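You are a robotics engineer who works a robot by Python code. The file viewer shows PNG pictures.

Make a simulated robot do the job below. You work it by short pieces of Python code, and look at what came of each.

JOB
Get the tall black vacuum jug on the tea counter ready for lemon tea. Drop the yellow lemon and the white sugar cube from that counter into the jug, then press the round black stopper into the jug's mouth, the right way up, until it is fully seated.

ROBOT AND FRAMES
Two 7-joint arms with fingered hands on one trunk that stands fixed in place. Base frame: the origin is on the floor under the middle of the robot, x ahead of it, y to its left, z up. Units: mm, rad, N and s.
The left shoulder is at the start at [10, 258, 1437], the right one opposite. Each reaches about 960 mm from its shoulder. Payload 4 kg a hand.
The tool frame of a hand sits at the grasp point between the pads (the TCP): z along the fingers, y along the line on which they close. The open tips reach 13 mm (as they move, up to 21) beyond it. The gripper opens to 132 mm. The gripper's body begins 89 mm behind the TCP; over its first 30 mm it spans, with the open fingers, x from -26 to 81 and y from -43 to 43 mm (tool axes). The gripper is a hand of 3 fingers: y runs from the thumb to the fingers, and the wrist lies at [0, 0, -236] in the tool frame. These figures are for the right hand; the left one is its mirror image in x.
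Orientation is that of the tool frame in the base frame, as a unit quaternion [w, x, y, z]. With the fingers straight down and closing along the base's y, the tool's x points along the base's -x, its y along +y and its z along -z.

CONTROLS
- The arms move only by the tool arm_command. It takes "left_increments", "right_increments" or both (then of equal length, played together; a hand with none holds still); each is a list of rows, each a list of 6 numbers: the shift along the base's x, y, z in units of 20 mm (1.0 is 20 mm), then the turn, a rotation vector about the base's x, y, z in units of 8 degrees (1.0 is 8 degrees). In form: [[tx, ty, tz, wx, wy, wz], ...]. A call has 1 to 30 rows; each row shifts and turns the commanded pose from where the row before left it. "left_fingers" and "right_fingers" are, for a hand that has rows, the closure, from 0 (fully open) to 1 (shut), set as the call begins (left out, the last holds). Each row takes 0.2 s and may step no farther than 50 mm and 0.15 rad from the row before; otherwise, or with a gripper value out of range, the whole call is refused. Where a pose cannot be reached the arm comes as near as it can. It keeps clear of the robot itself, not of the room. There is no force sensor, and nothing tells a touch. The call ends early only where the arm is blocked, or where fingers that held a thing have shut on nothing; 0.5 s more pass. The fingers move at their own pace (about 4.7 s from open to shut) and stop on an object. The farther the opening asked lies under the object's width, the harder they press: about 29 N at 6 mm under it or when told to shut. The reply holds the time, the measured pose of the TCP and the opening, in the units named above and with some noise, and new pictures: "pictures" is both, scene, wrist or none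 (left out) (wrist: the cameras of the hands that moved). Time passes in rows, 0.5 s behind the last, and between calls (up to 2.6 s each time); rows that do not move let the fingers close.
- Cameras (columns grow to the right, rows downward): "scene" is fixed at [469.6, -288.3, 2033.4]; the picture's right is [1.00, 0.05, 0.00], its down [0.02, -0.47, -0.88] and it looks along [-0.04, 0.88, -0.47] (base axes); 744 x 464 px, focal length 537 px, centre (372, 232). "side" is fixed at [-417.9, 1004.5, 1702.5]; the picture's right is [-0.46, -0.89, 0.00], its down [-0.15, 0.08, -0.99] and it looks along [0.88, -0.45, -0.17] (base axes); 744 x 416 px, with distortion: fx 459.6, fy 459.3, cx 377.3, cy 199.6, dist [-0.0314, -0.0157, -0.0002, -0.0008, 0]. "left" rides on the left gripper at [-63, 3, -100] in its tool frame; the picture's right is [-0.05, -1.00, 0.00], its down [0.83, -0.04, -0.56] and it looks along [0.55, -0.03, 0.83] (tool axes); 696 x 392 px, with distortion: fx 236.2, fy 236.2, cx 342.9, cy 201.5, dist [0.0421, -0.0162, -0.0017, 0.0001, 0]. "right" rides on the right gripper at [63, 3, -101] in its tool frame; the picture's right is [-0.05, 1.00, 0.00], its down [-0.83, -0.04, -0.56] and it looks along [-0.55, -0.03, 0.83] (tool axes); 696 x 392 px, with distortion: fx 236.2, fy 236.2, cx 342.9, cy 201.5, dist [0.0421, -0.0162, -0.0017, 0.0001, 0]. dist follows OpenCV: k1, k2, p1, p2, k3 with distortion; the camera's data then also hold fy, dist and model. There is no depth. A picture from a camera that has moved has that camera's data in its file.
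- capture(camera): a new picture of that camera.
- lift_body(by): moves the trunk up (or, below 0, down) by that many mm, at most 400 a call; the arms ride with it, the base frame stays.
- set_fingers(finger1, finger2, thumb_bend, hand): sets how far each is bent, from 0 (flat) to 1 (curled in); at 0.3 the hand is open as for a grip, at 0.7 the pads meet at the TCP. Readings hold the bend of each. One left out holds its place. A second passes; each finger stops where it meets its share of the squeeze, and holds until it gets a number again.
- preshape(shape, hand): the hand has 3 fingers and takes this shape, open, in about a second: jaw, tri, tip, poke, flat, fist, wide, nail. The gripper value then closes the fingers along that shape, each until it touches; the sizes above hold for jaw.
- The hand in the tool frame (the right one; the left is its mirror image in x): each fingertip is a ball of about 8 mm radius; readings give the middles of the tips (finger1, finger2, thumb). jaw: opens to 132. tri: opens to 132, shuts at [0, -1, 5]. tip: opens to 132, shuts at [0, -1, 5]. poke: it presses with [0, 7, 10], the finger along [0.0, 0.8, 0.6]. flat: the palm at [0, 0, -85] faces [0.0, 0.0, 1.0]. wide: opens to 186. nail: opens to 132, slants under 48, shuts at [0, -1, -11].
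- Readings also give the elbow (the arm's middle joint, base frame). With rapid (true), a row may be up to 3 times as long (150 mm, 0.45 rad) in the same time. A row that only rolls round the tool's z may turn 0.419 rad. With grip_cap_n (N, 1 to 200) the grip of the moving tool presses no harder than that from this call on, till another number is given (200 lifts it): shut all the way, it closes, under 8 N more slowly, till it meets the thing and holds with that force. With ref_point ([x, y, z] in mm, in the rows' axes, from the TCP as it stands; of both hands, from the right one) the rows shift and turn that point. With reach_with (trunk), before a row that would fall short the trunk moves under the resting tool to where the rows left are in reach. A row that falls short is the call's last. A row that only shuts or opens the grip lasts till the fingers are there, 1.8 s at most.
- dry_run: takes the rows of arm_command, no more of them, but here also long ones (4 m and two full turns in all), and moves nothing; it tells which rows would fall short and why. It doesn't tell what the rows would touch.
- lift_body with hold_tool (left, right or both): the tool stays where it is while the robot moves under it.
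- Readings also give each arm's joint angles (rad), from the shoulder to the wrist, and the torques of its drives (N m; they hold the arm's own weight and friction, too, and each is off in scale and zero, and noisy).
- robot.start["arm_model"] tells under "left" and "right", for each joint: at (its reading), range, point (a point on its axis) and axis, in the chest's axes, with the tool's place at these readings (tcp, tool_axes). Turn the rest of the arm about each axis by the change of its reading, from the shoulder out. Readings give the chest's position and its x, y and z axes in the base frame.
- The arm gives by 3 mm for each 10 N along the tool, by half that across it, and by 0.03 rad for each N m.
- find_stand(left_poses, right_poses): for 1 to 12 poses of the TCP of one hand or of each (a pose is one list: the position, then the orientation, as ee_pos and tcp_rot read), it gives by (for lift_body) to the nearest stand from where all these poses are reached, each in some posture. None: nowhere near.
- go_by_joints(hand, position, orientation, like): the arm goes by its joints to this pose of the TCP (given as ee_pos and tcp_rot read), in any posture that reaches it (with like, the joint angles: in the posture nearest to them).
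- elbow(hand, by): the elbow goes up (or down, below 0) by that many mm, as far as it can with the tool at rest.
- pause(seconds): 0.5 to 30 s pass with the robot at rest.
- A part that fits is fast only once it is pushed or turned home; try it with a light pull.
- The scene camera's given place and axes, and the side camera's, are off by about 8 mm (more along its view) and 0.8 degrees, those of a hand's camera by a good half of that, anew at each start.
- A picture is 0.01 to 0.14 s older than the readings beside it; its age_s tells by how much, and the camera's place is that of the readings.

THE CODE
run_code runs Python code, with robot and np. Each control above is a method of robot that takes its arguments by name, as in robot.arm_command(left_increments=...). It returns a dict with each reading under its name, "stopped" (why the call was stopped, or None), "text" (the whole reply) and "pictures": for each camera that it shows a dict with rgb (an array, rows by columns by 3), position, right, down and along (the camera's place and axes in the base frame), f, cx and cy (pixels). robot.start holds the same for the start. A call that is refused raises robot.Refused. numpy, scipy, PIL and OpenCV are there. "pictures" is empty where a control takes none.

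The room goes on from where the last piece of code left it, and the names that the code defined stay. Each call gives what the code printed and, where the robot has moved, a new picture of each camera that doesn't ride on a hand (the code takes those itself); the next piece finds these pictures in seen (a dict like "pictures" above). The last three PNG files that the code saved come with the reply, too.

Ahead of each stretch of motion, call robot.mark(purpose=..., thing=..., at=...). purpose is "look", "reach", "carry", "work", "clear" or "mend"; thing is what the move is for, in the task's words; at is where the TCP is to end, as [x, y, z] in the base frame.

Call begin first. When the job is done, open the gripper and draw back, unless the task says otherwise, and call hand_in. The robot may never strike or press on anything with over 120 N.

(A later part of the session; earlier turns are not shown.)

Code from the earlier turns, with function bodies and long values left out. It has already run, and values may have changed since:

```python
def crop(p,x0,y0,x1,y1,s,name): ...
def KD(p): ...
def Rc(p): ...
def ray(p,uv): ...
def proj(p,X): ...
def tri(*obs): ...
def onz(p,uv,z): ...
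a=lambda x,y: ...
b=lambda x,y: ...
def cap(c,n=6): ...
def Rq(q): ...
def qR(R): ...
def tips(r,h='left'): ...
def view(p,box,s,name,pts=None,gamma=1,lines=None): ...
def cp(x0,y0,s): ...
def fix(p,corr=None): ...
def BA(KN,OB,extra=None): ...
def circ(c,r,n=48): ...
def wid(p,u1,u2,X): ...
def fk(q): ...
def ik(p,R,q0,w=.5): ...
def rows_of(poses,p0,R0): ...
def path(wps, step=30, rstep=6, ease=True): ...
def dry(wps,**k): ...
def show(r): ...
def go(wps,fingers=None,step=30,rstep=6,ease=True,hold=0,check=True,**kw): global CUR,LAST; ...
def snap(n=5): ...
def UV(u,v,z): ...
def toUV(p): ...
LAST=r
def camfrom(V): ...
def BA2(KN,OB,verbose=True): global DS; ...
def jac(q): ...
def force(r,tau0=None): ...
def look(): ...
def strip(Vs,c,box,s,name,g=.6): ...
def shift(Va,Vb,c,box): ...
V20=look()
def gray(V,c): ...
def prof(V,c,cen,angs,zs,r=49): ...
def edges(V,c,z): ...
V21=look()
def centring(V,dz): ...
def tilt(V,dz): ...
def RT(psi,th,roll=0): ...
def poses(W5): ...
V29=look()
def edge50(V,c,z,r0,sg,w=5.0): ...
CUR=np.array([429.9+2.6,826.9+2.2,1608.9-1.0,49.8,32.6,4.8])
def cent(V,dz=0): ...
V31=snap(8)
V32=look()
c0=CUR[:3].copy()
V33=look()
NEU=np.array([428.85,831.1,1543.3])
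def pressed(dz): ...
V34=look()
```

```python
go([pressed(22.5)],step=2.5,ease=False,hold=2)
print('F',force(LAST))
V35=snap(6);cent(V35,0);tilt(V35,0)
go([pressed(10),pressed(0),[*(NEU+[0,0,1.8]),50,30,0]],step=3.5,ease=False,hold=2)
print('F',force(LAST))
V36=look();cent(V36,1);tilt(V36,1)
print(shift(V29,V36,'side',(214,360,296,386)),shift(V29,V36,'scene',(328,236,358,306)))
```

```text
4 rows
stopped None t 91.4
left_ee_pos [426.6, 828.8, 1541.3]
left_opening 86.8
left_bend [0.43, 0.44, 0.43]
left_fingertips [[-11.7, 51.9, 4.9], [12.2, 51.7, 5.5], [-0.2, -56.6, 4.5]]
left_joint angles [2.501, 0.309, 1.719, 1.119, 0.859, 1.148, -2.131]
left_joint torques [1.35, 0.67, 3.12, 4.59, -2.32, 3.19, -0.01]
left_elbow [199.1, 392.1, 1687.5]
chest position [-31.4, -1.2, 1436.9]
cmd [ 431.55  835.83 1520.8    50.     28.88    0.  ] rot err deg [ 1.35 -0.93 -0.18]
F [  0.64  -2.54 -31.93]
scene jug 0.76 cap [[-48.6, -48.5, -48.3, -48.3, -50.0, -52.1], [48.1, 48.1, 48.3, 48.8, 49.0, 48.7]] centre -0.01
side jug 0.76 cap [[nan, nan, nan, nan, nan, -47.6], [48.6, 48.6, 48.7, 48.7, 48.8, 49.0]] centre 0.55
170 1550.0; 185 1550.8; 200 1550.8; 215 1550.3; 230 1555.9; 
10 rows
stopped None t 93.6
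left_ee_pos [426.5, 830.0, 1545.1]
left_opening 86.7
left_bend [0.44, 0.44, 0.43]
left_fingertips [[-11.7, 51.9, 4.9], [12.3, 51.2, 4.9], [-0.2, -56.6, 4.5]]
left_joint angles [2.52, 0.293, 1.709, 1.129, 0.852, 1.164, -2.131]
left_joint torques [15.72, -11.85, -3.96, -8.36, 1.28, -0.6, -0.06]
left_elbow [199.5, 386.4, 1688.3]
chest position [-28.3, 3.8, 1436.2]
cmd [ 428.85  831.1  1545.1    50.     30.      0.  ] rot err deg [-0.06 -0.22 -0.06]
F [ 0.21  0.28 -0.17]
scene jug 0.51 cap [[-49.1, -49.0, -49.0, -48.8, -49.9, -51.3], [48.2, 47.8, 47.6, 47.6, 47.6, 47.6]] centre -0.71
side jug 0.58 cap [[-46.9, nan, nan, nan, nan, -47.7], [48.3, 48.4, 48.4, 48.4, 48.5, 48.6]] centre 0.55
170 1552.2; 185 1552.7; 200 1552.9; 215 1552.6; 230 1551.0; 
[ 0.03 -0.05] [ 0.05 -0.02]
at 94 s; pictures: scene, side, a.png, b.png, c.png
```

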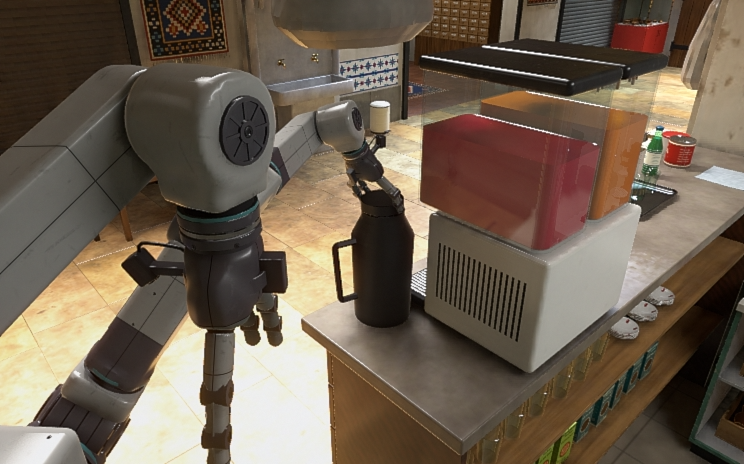

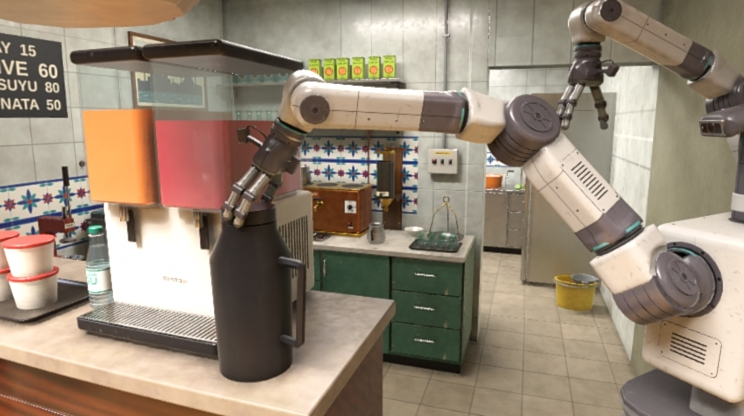

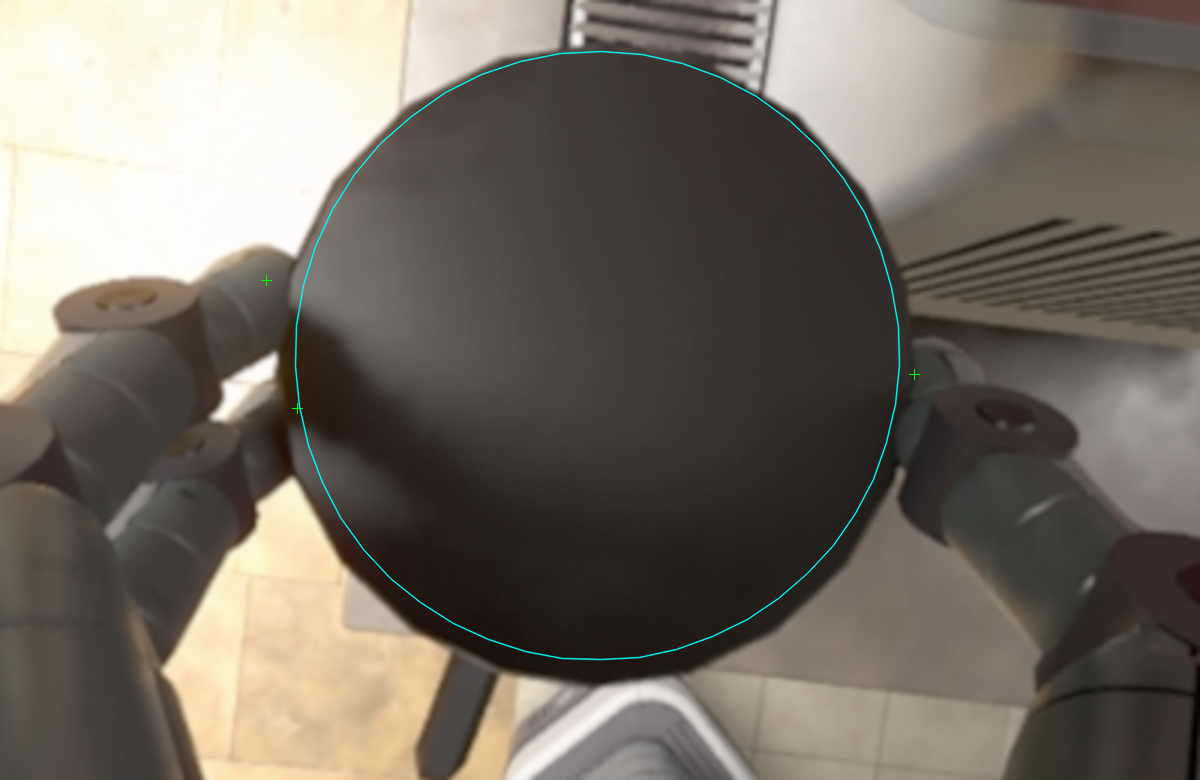

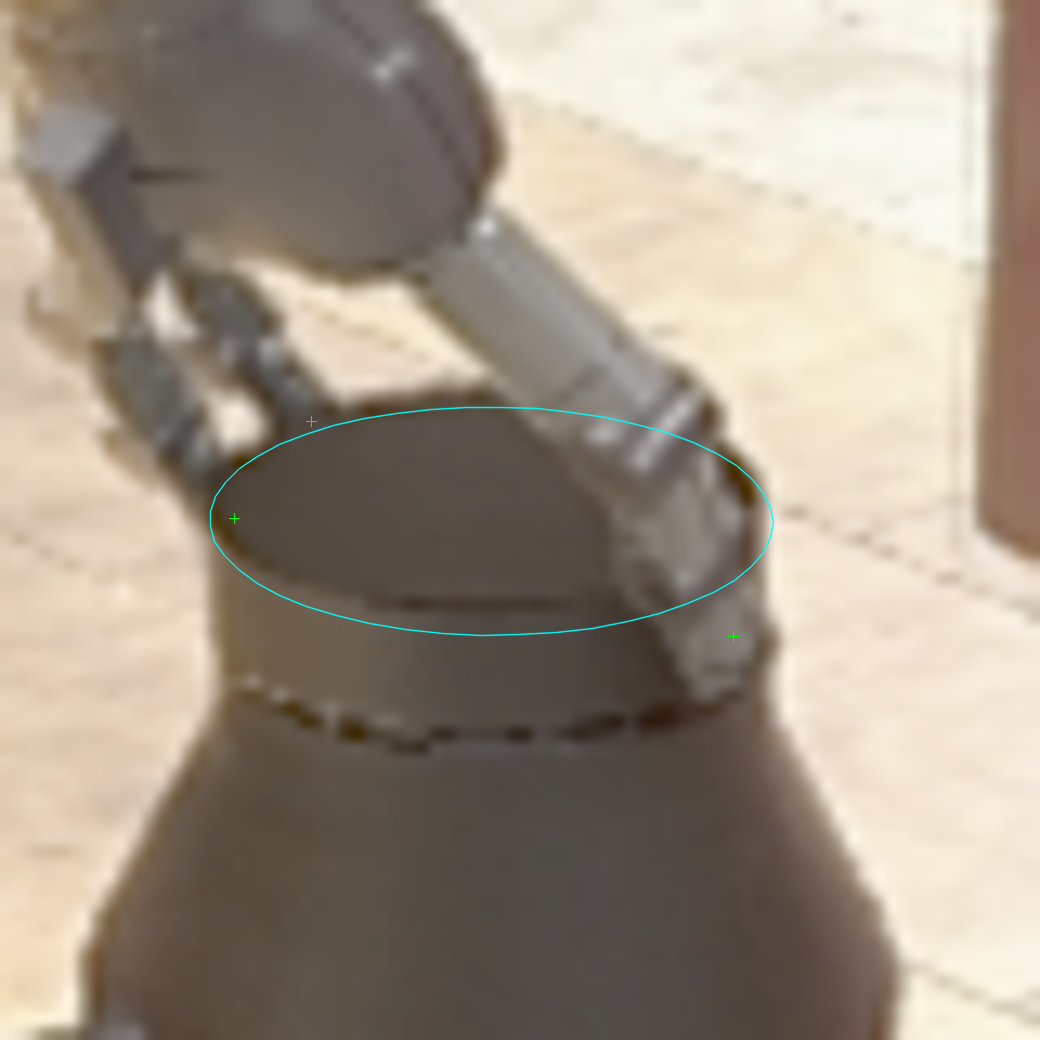

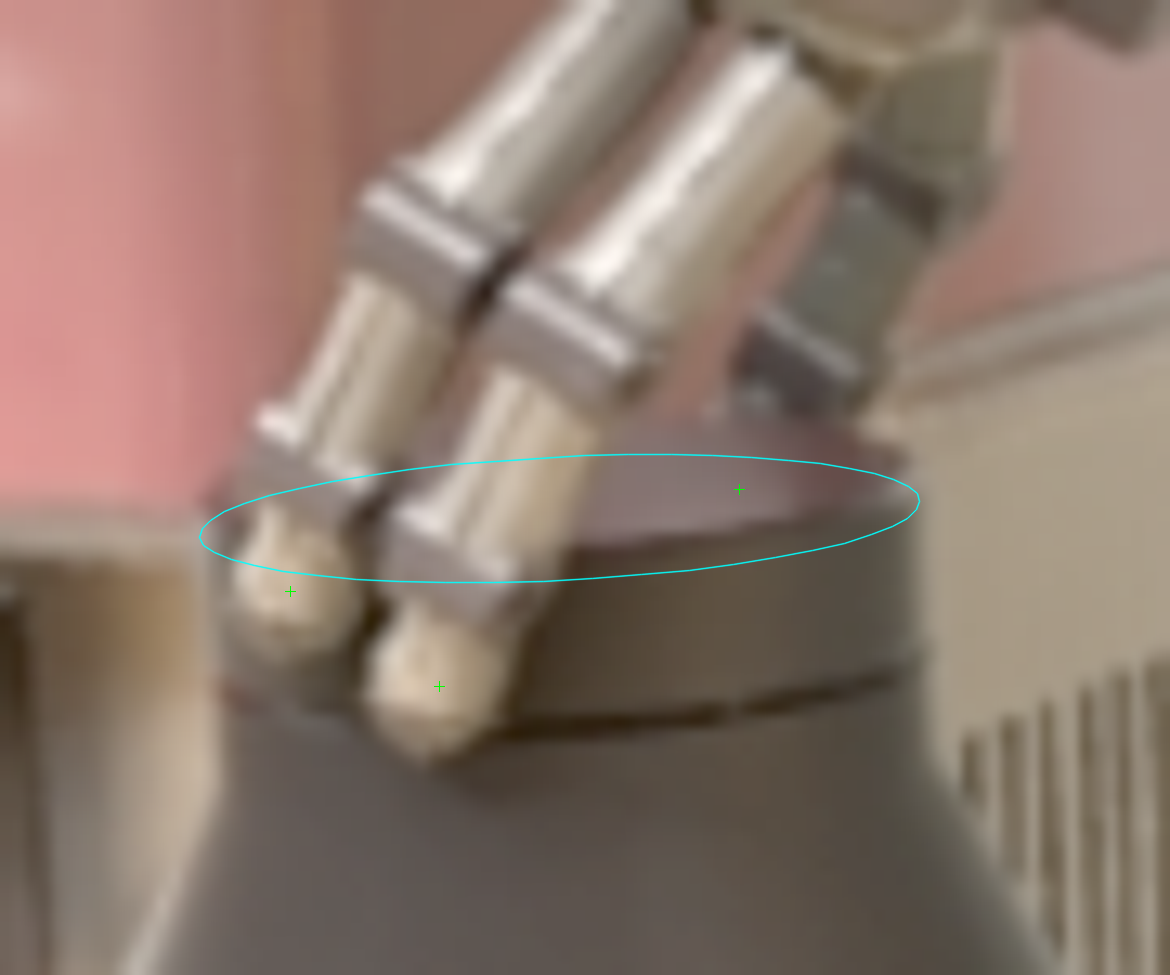

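```python
NEU=np.array([429.9,831.1,1543.0])
robot.mark(purpose='work',thing='round black stopper',at=[427.3,829.3,1542.])
go([pressed(0),pressed(15)],step=3,ease=False,hold=1)
print('F',force(LAST))
go([pressed(2.5)],step=4,ease=False)
V37=snap(6);cent(V37,0)
robot.mark(purpose='clear',thing='round black stopper',at=[370.,745.,1640.])
go([],fingers=.1,hold=1)
V38=look();cent(V38,0);tilt(V38,0)
```

```text
7 rows
stopped None t 95.1
left_ee_pos [429.1, 829.4, 1542.2]
left_opening 86.6
left_bend [0.44, 0.44, 0.43]
left_fingertips [[-11.7, 51.9, 4.9], [12.3, 51.2, 4.9], [-0.2, -56.6, 4.5]]
left_joint angles [2.499, 0.309, 1.714, 1.108, 0.857, 1.161, -2.124]
left_joint torques [7.01, -2.92, 0.23, 0.24, -0.98, 1.32, 0.06]
left_elbow [203.2, 390.3, 1686.6]
chest position [-29.7, -1.3, 1436.7]
cmd [ 431.7   834.25 1528.     50.     29.25    0.  ] rot err deg [ 0.78 -0.42 -0.11]
F [  0.99   0.91 -20.76]
4 rows
stopped None t 96.2
left_ee_pos [429.0, 828.9, 1541.9]
left_opening 86.6
left_bend [0.44, 0.44, 0.43]
left_fingertips [[-11.7, 51.9, 4.9], [12.3, 51.2, 4.9], [-0.2, -56.6, 4.5]]
left_joint angles [2.51, 0.297, 1.712, 1.127, 0.853, 1.159, -2.131]
left_joint torques [14.09, -9.76, -3.53, -6.9, 0.83, -0.23, 0.02]
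left_elbow [200.5, 386.2, 1688.7]
chest position [-27.7, 3.0, 1435.4]
cmd [ 430.2   831.62 1540.5    50.     29.88    0.  ] rot err deg [ 0.3  -0.02 -0.11]
scene jug 0.95 cap [[-46.8, -46.8, -46.7, -46.7, -48.2, -50.2], [49.8, 49.8, 50.2, 50.6, 50.8, 50.8]] centre 1.78
side jug 0.6 cap [[nan, nan, nan, nan, nan, -47.4], [47.9, 48.0, 48.1, 48.1, 48.1, 48.2]] centre 0.33
1 rows
stopped None t 98.0
left_ee_pos [428.3, 830.8, 1541.6]
left_opening 118.3
left_bend [0.34, 0.34, 0.35]
left_fingertips [[-12.3, 66.8, 5.2], [12.9, 66.4, 4.9], [0.8, -69.6, 4.2]]
left_joint angles [2.513, 0.295, 1.714, 1.133, 0.855, 1.157, -2.133]
left_joint torques [15.62, -11.62, -3.94, -7.78, 1.07, -0.53, -0.09]
left_elbow [200.4, 386.0, 1689.8]
chest position [-27.7, 3.5, 1435.5]
cmd [ 430.2   831.62 1540.5    50.     29.88    0.  ] rot err deg [ 0.04 -0.3  -0.06]
scene jug 0.35 cap [[-47.2, -47.3, -47.2, -46.6, -45.5, nan], [nan, nan, nan, nan, 52.1, 50.1]] centre 1.94
side jug 0.59 cap [[nan, nan, nan, nan, nan, nan], [47.9, 48.0, 48.1, 48.0, 48.0, 48.1]] centre nan
170 1550.4; 185 1551.1; 200 1551.4; 215 1551.2; 230 1555.9;
at 98 s; pictures: scene, side, a.png, b.png, c.png
```

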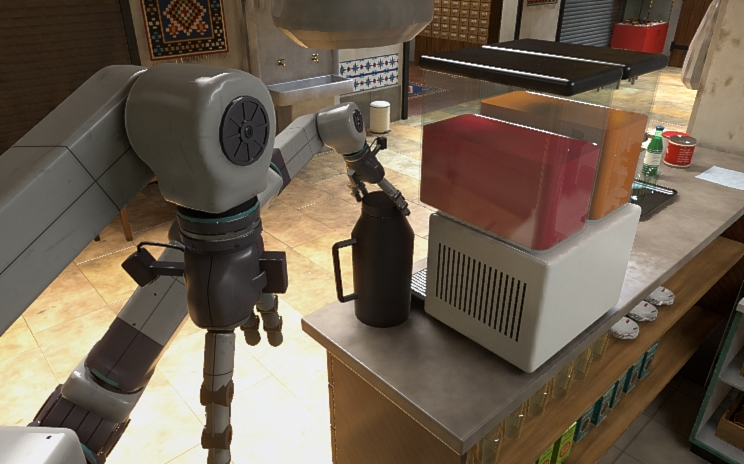

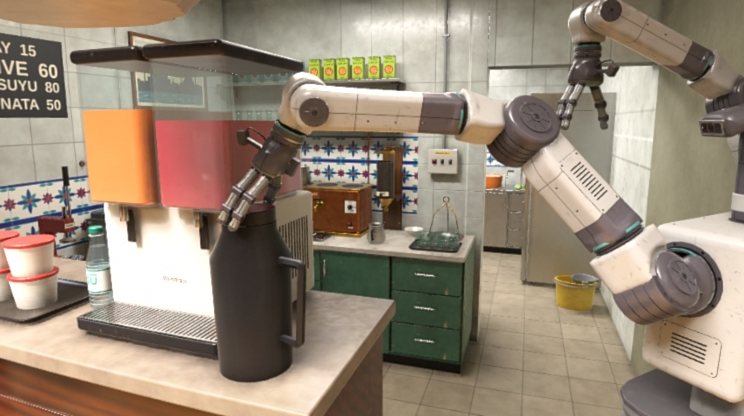

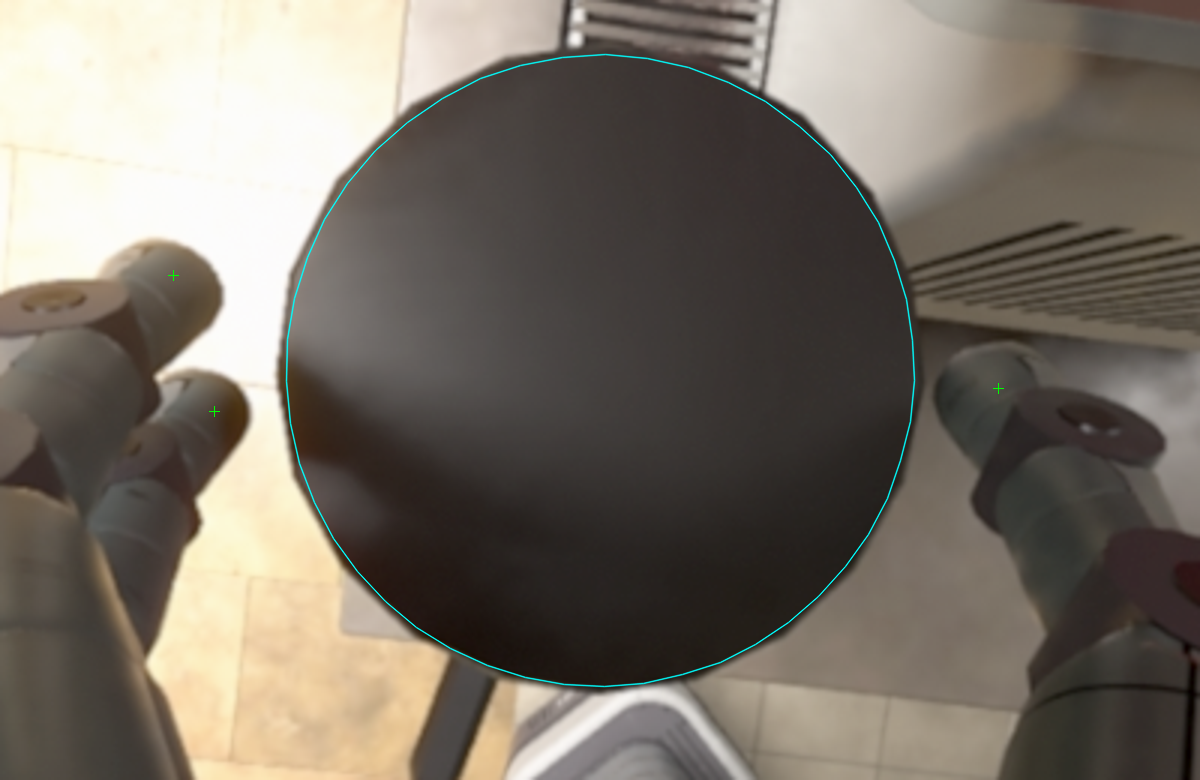

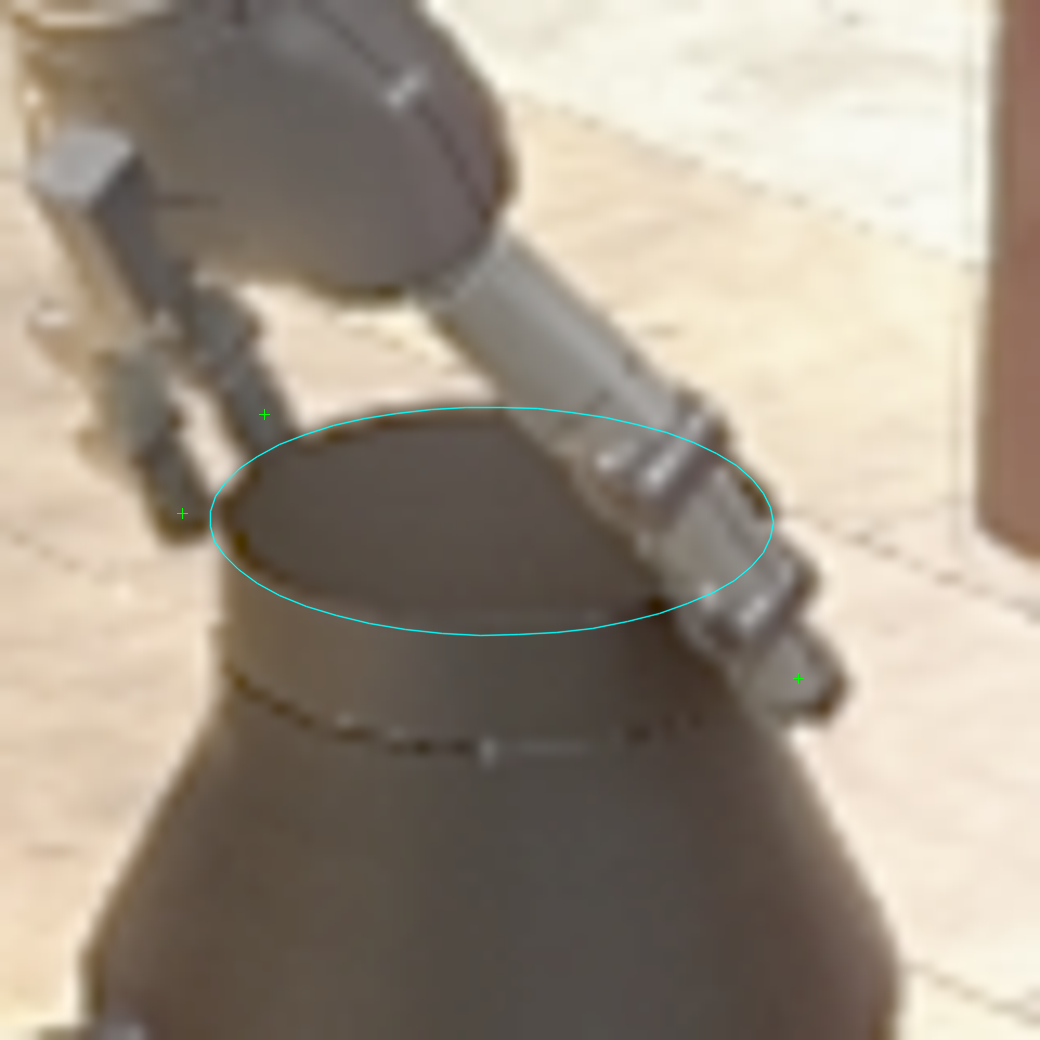

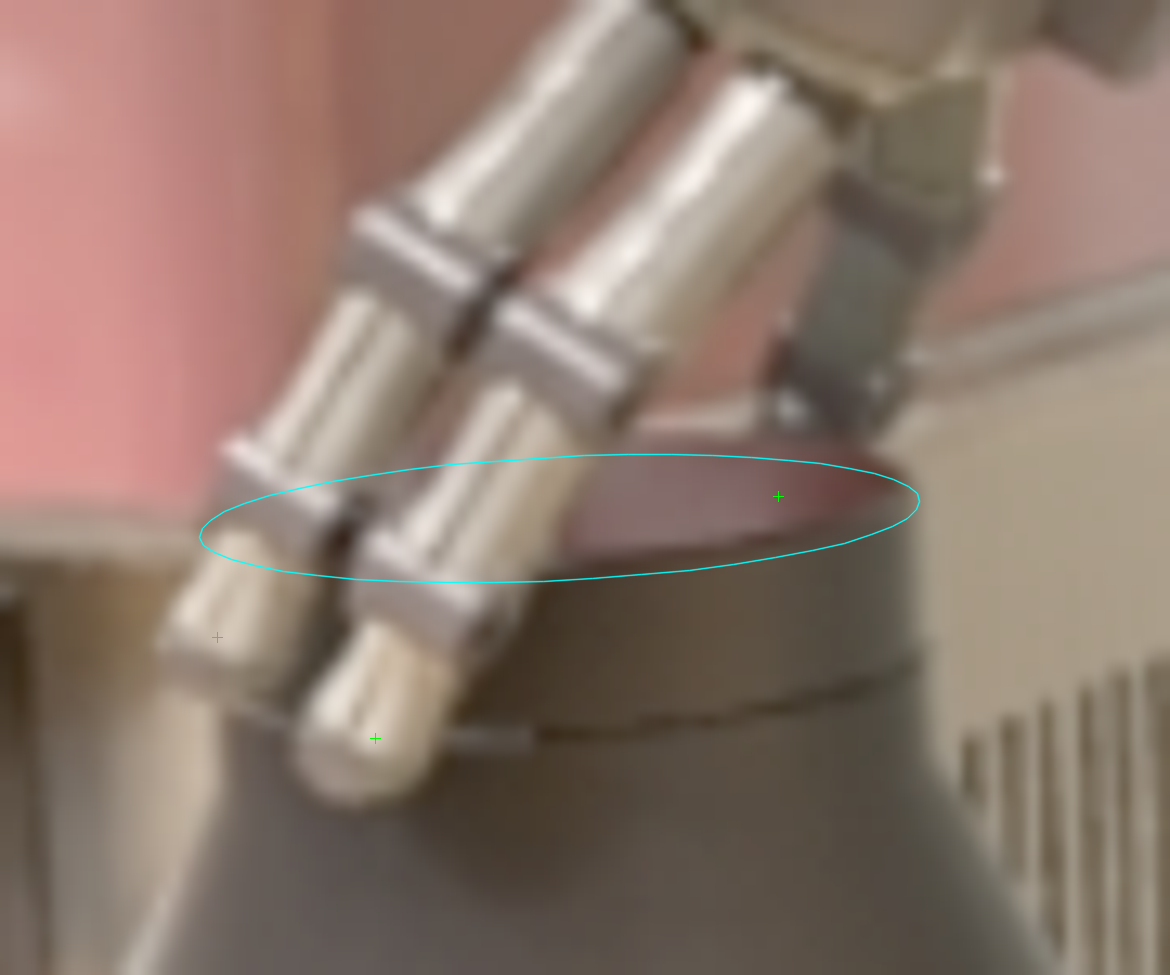

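```python
go([[*(CUR[:3]+[-10,-12,45]),50,30,0],[372,747,1640,50,30,0]],fingers=0.,step=22)
V39=snap(8);cent(V39,0);tilt(V39,0)
view(fix(V39['scene']),(310,170,470,340),6,'a.png',None,.6)
view(fix(V39['side']),(190,180,330,395),5,'b.png',None,.7)
```

```text
9 rows
stopped None t 100.2
left_ee_pos [368.7, 743.6, 1639.9]
left_opening 131.4
left_bend [0.3, 0.3, 0.31]
left_fingertips [[-12.1, 74.5, 4.7], [12.2, 74.4, 5.2], [0.6, -74.5, 3.3]]
left_joint angles [2.665, 0.047, 1.609, 1.307, 0.768, 1.3, -2.152]
left_joint torques [12.06, -8.35, -4.01, -8.38, 1.05, -0.36, 0.01]
left_elbow [166.4, 307.9, 1735.4]
chest position [-28.1, 2.7, 1435.5]
cmd [ 372.  747. 1640.   50.   30.    0.] rot err deg [-0.05 -0.18 -0.2 ]
scene jug 0.61 cap [[-47.2, -47.3, -47.1, -46.9, -47.5, -47.5], [49.9, 49.9, 49.6, 49.6, 49.8, 49.7]] centre 1.26
side jug 0.61 cap [[-47.0, -46.9, -46.9, -47.1, -47.3, -48.1], [48.0, 48.0, 48.1, 48.1, 48.1, 49.0]] centre 0.53
170 1549.2; 185 1550.9; 200 1551.2; 215 1550.8; 230 1549.8;
at 100 s; pictures: scene, side, a.png, b.png
```

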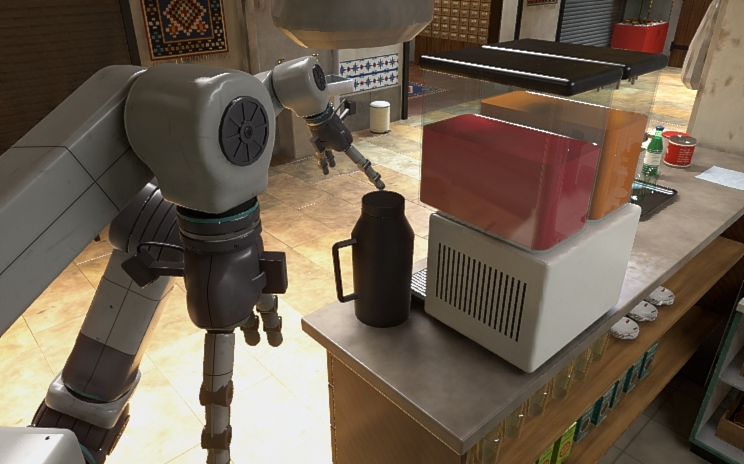

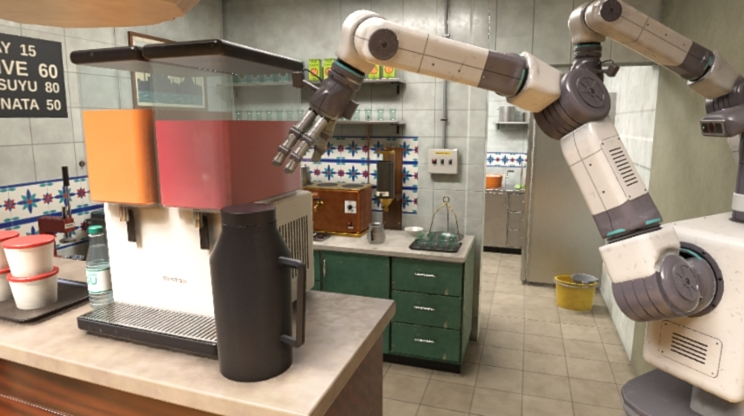

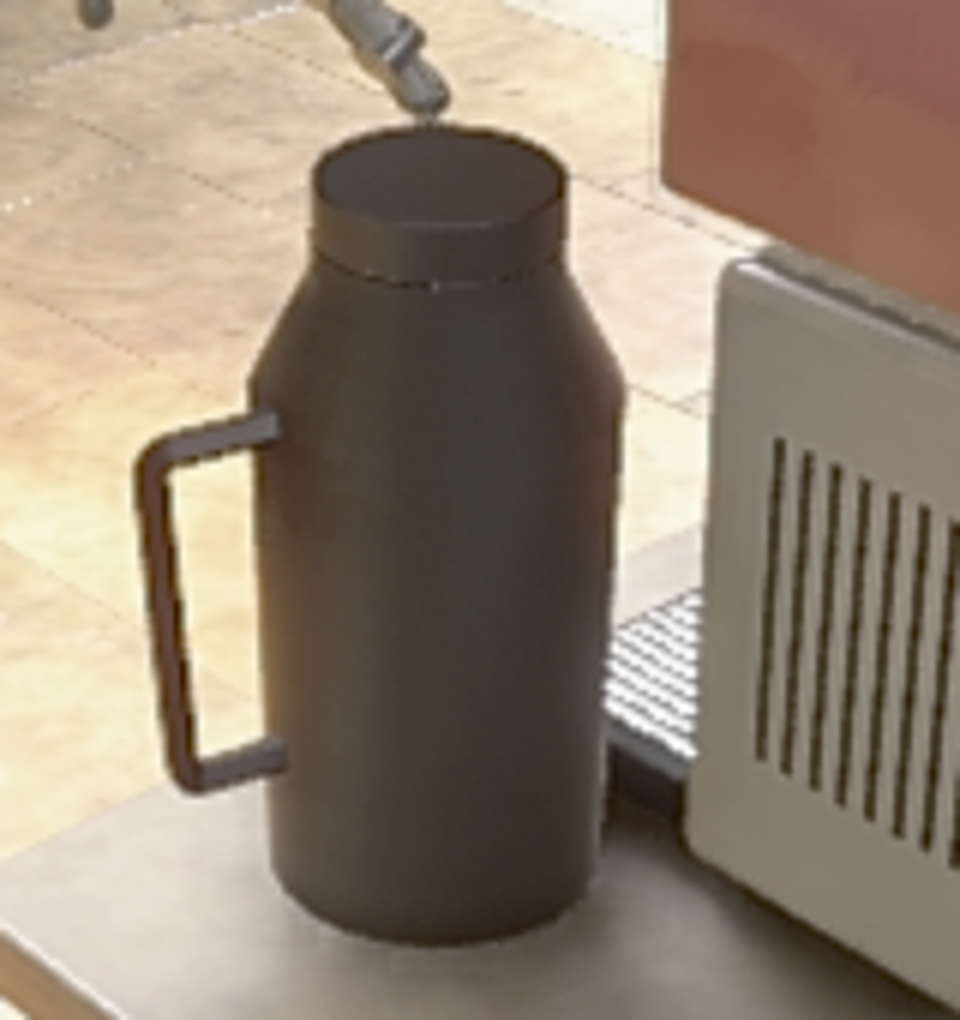

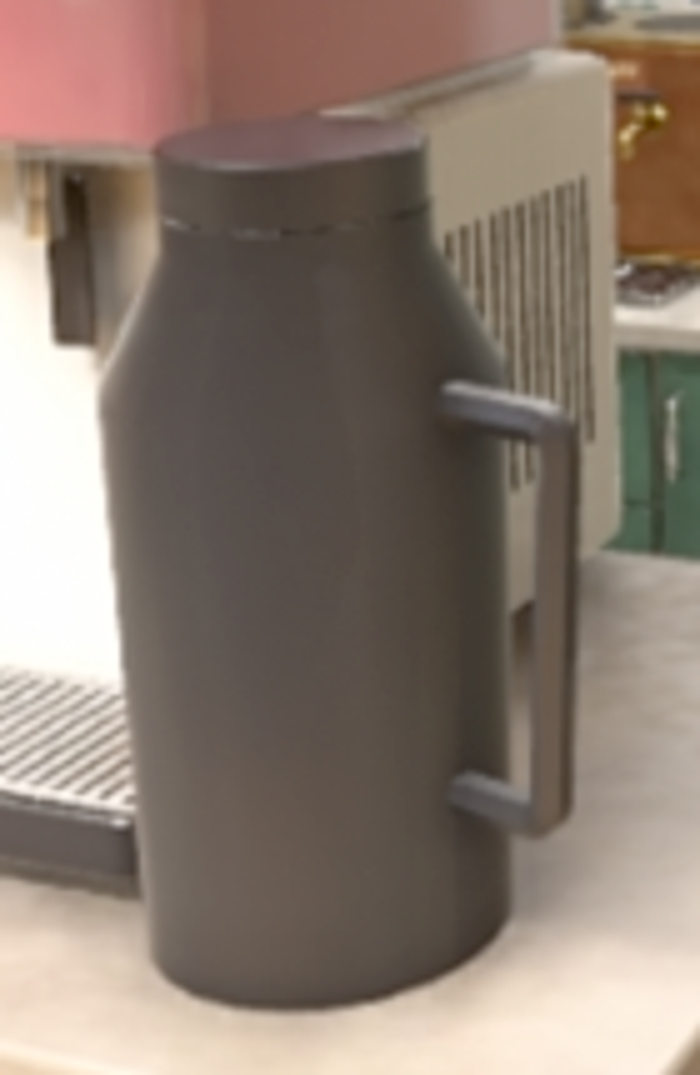

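Request:
hand_in()

```text
Handed in.
```

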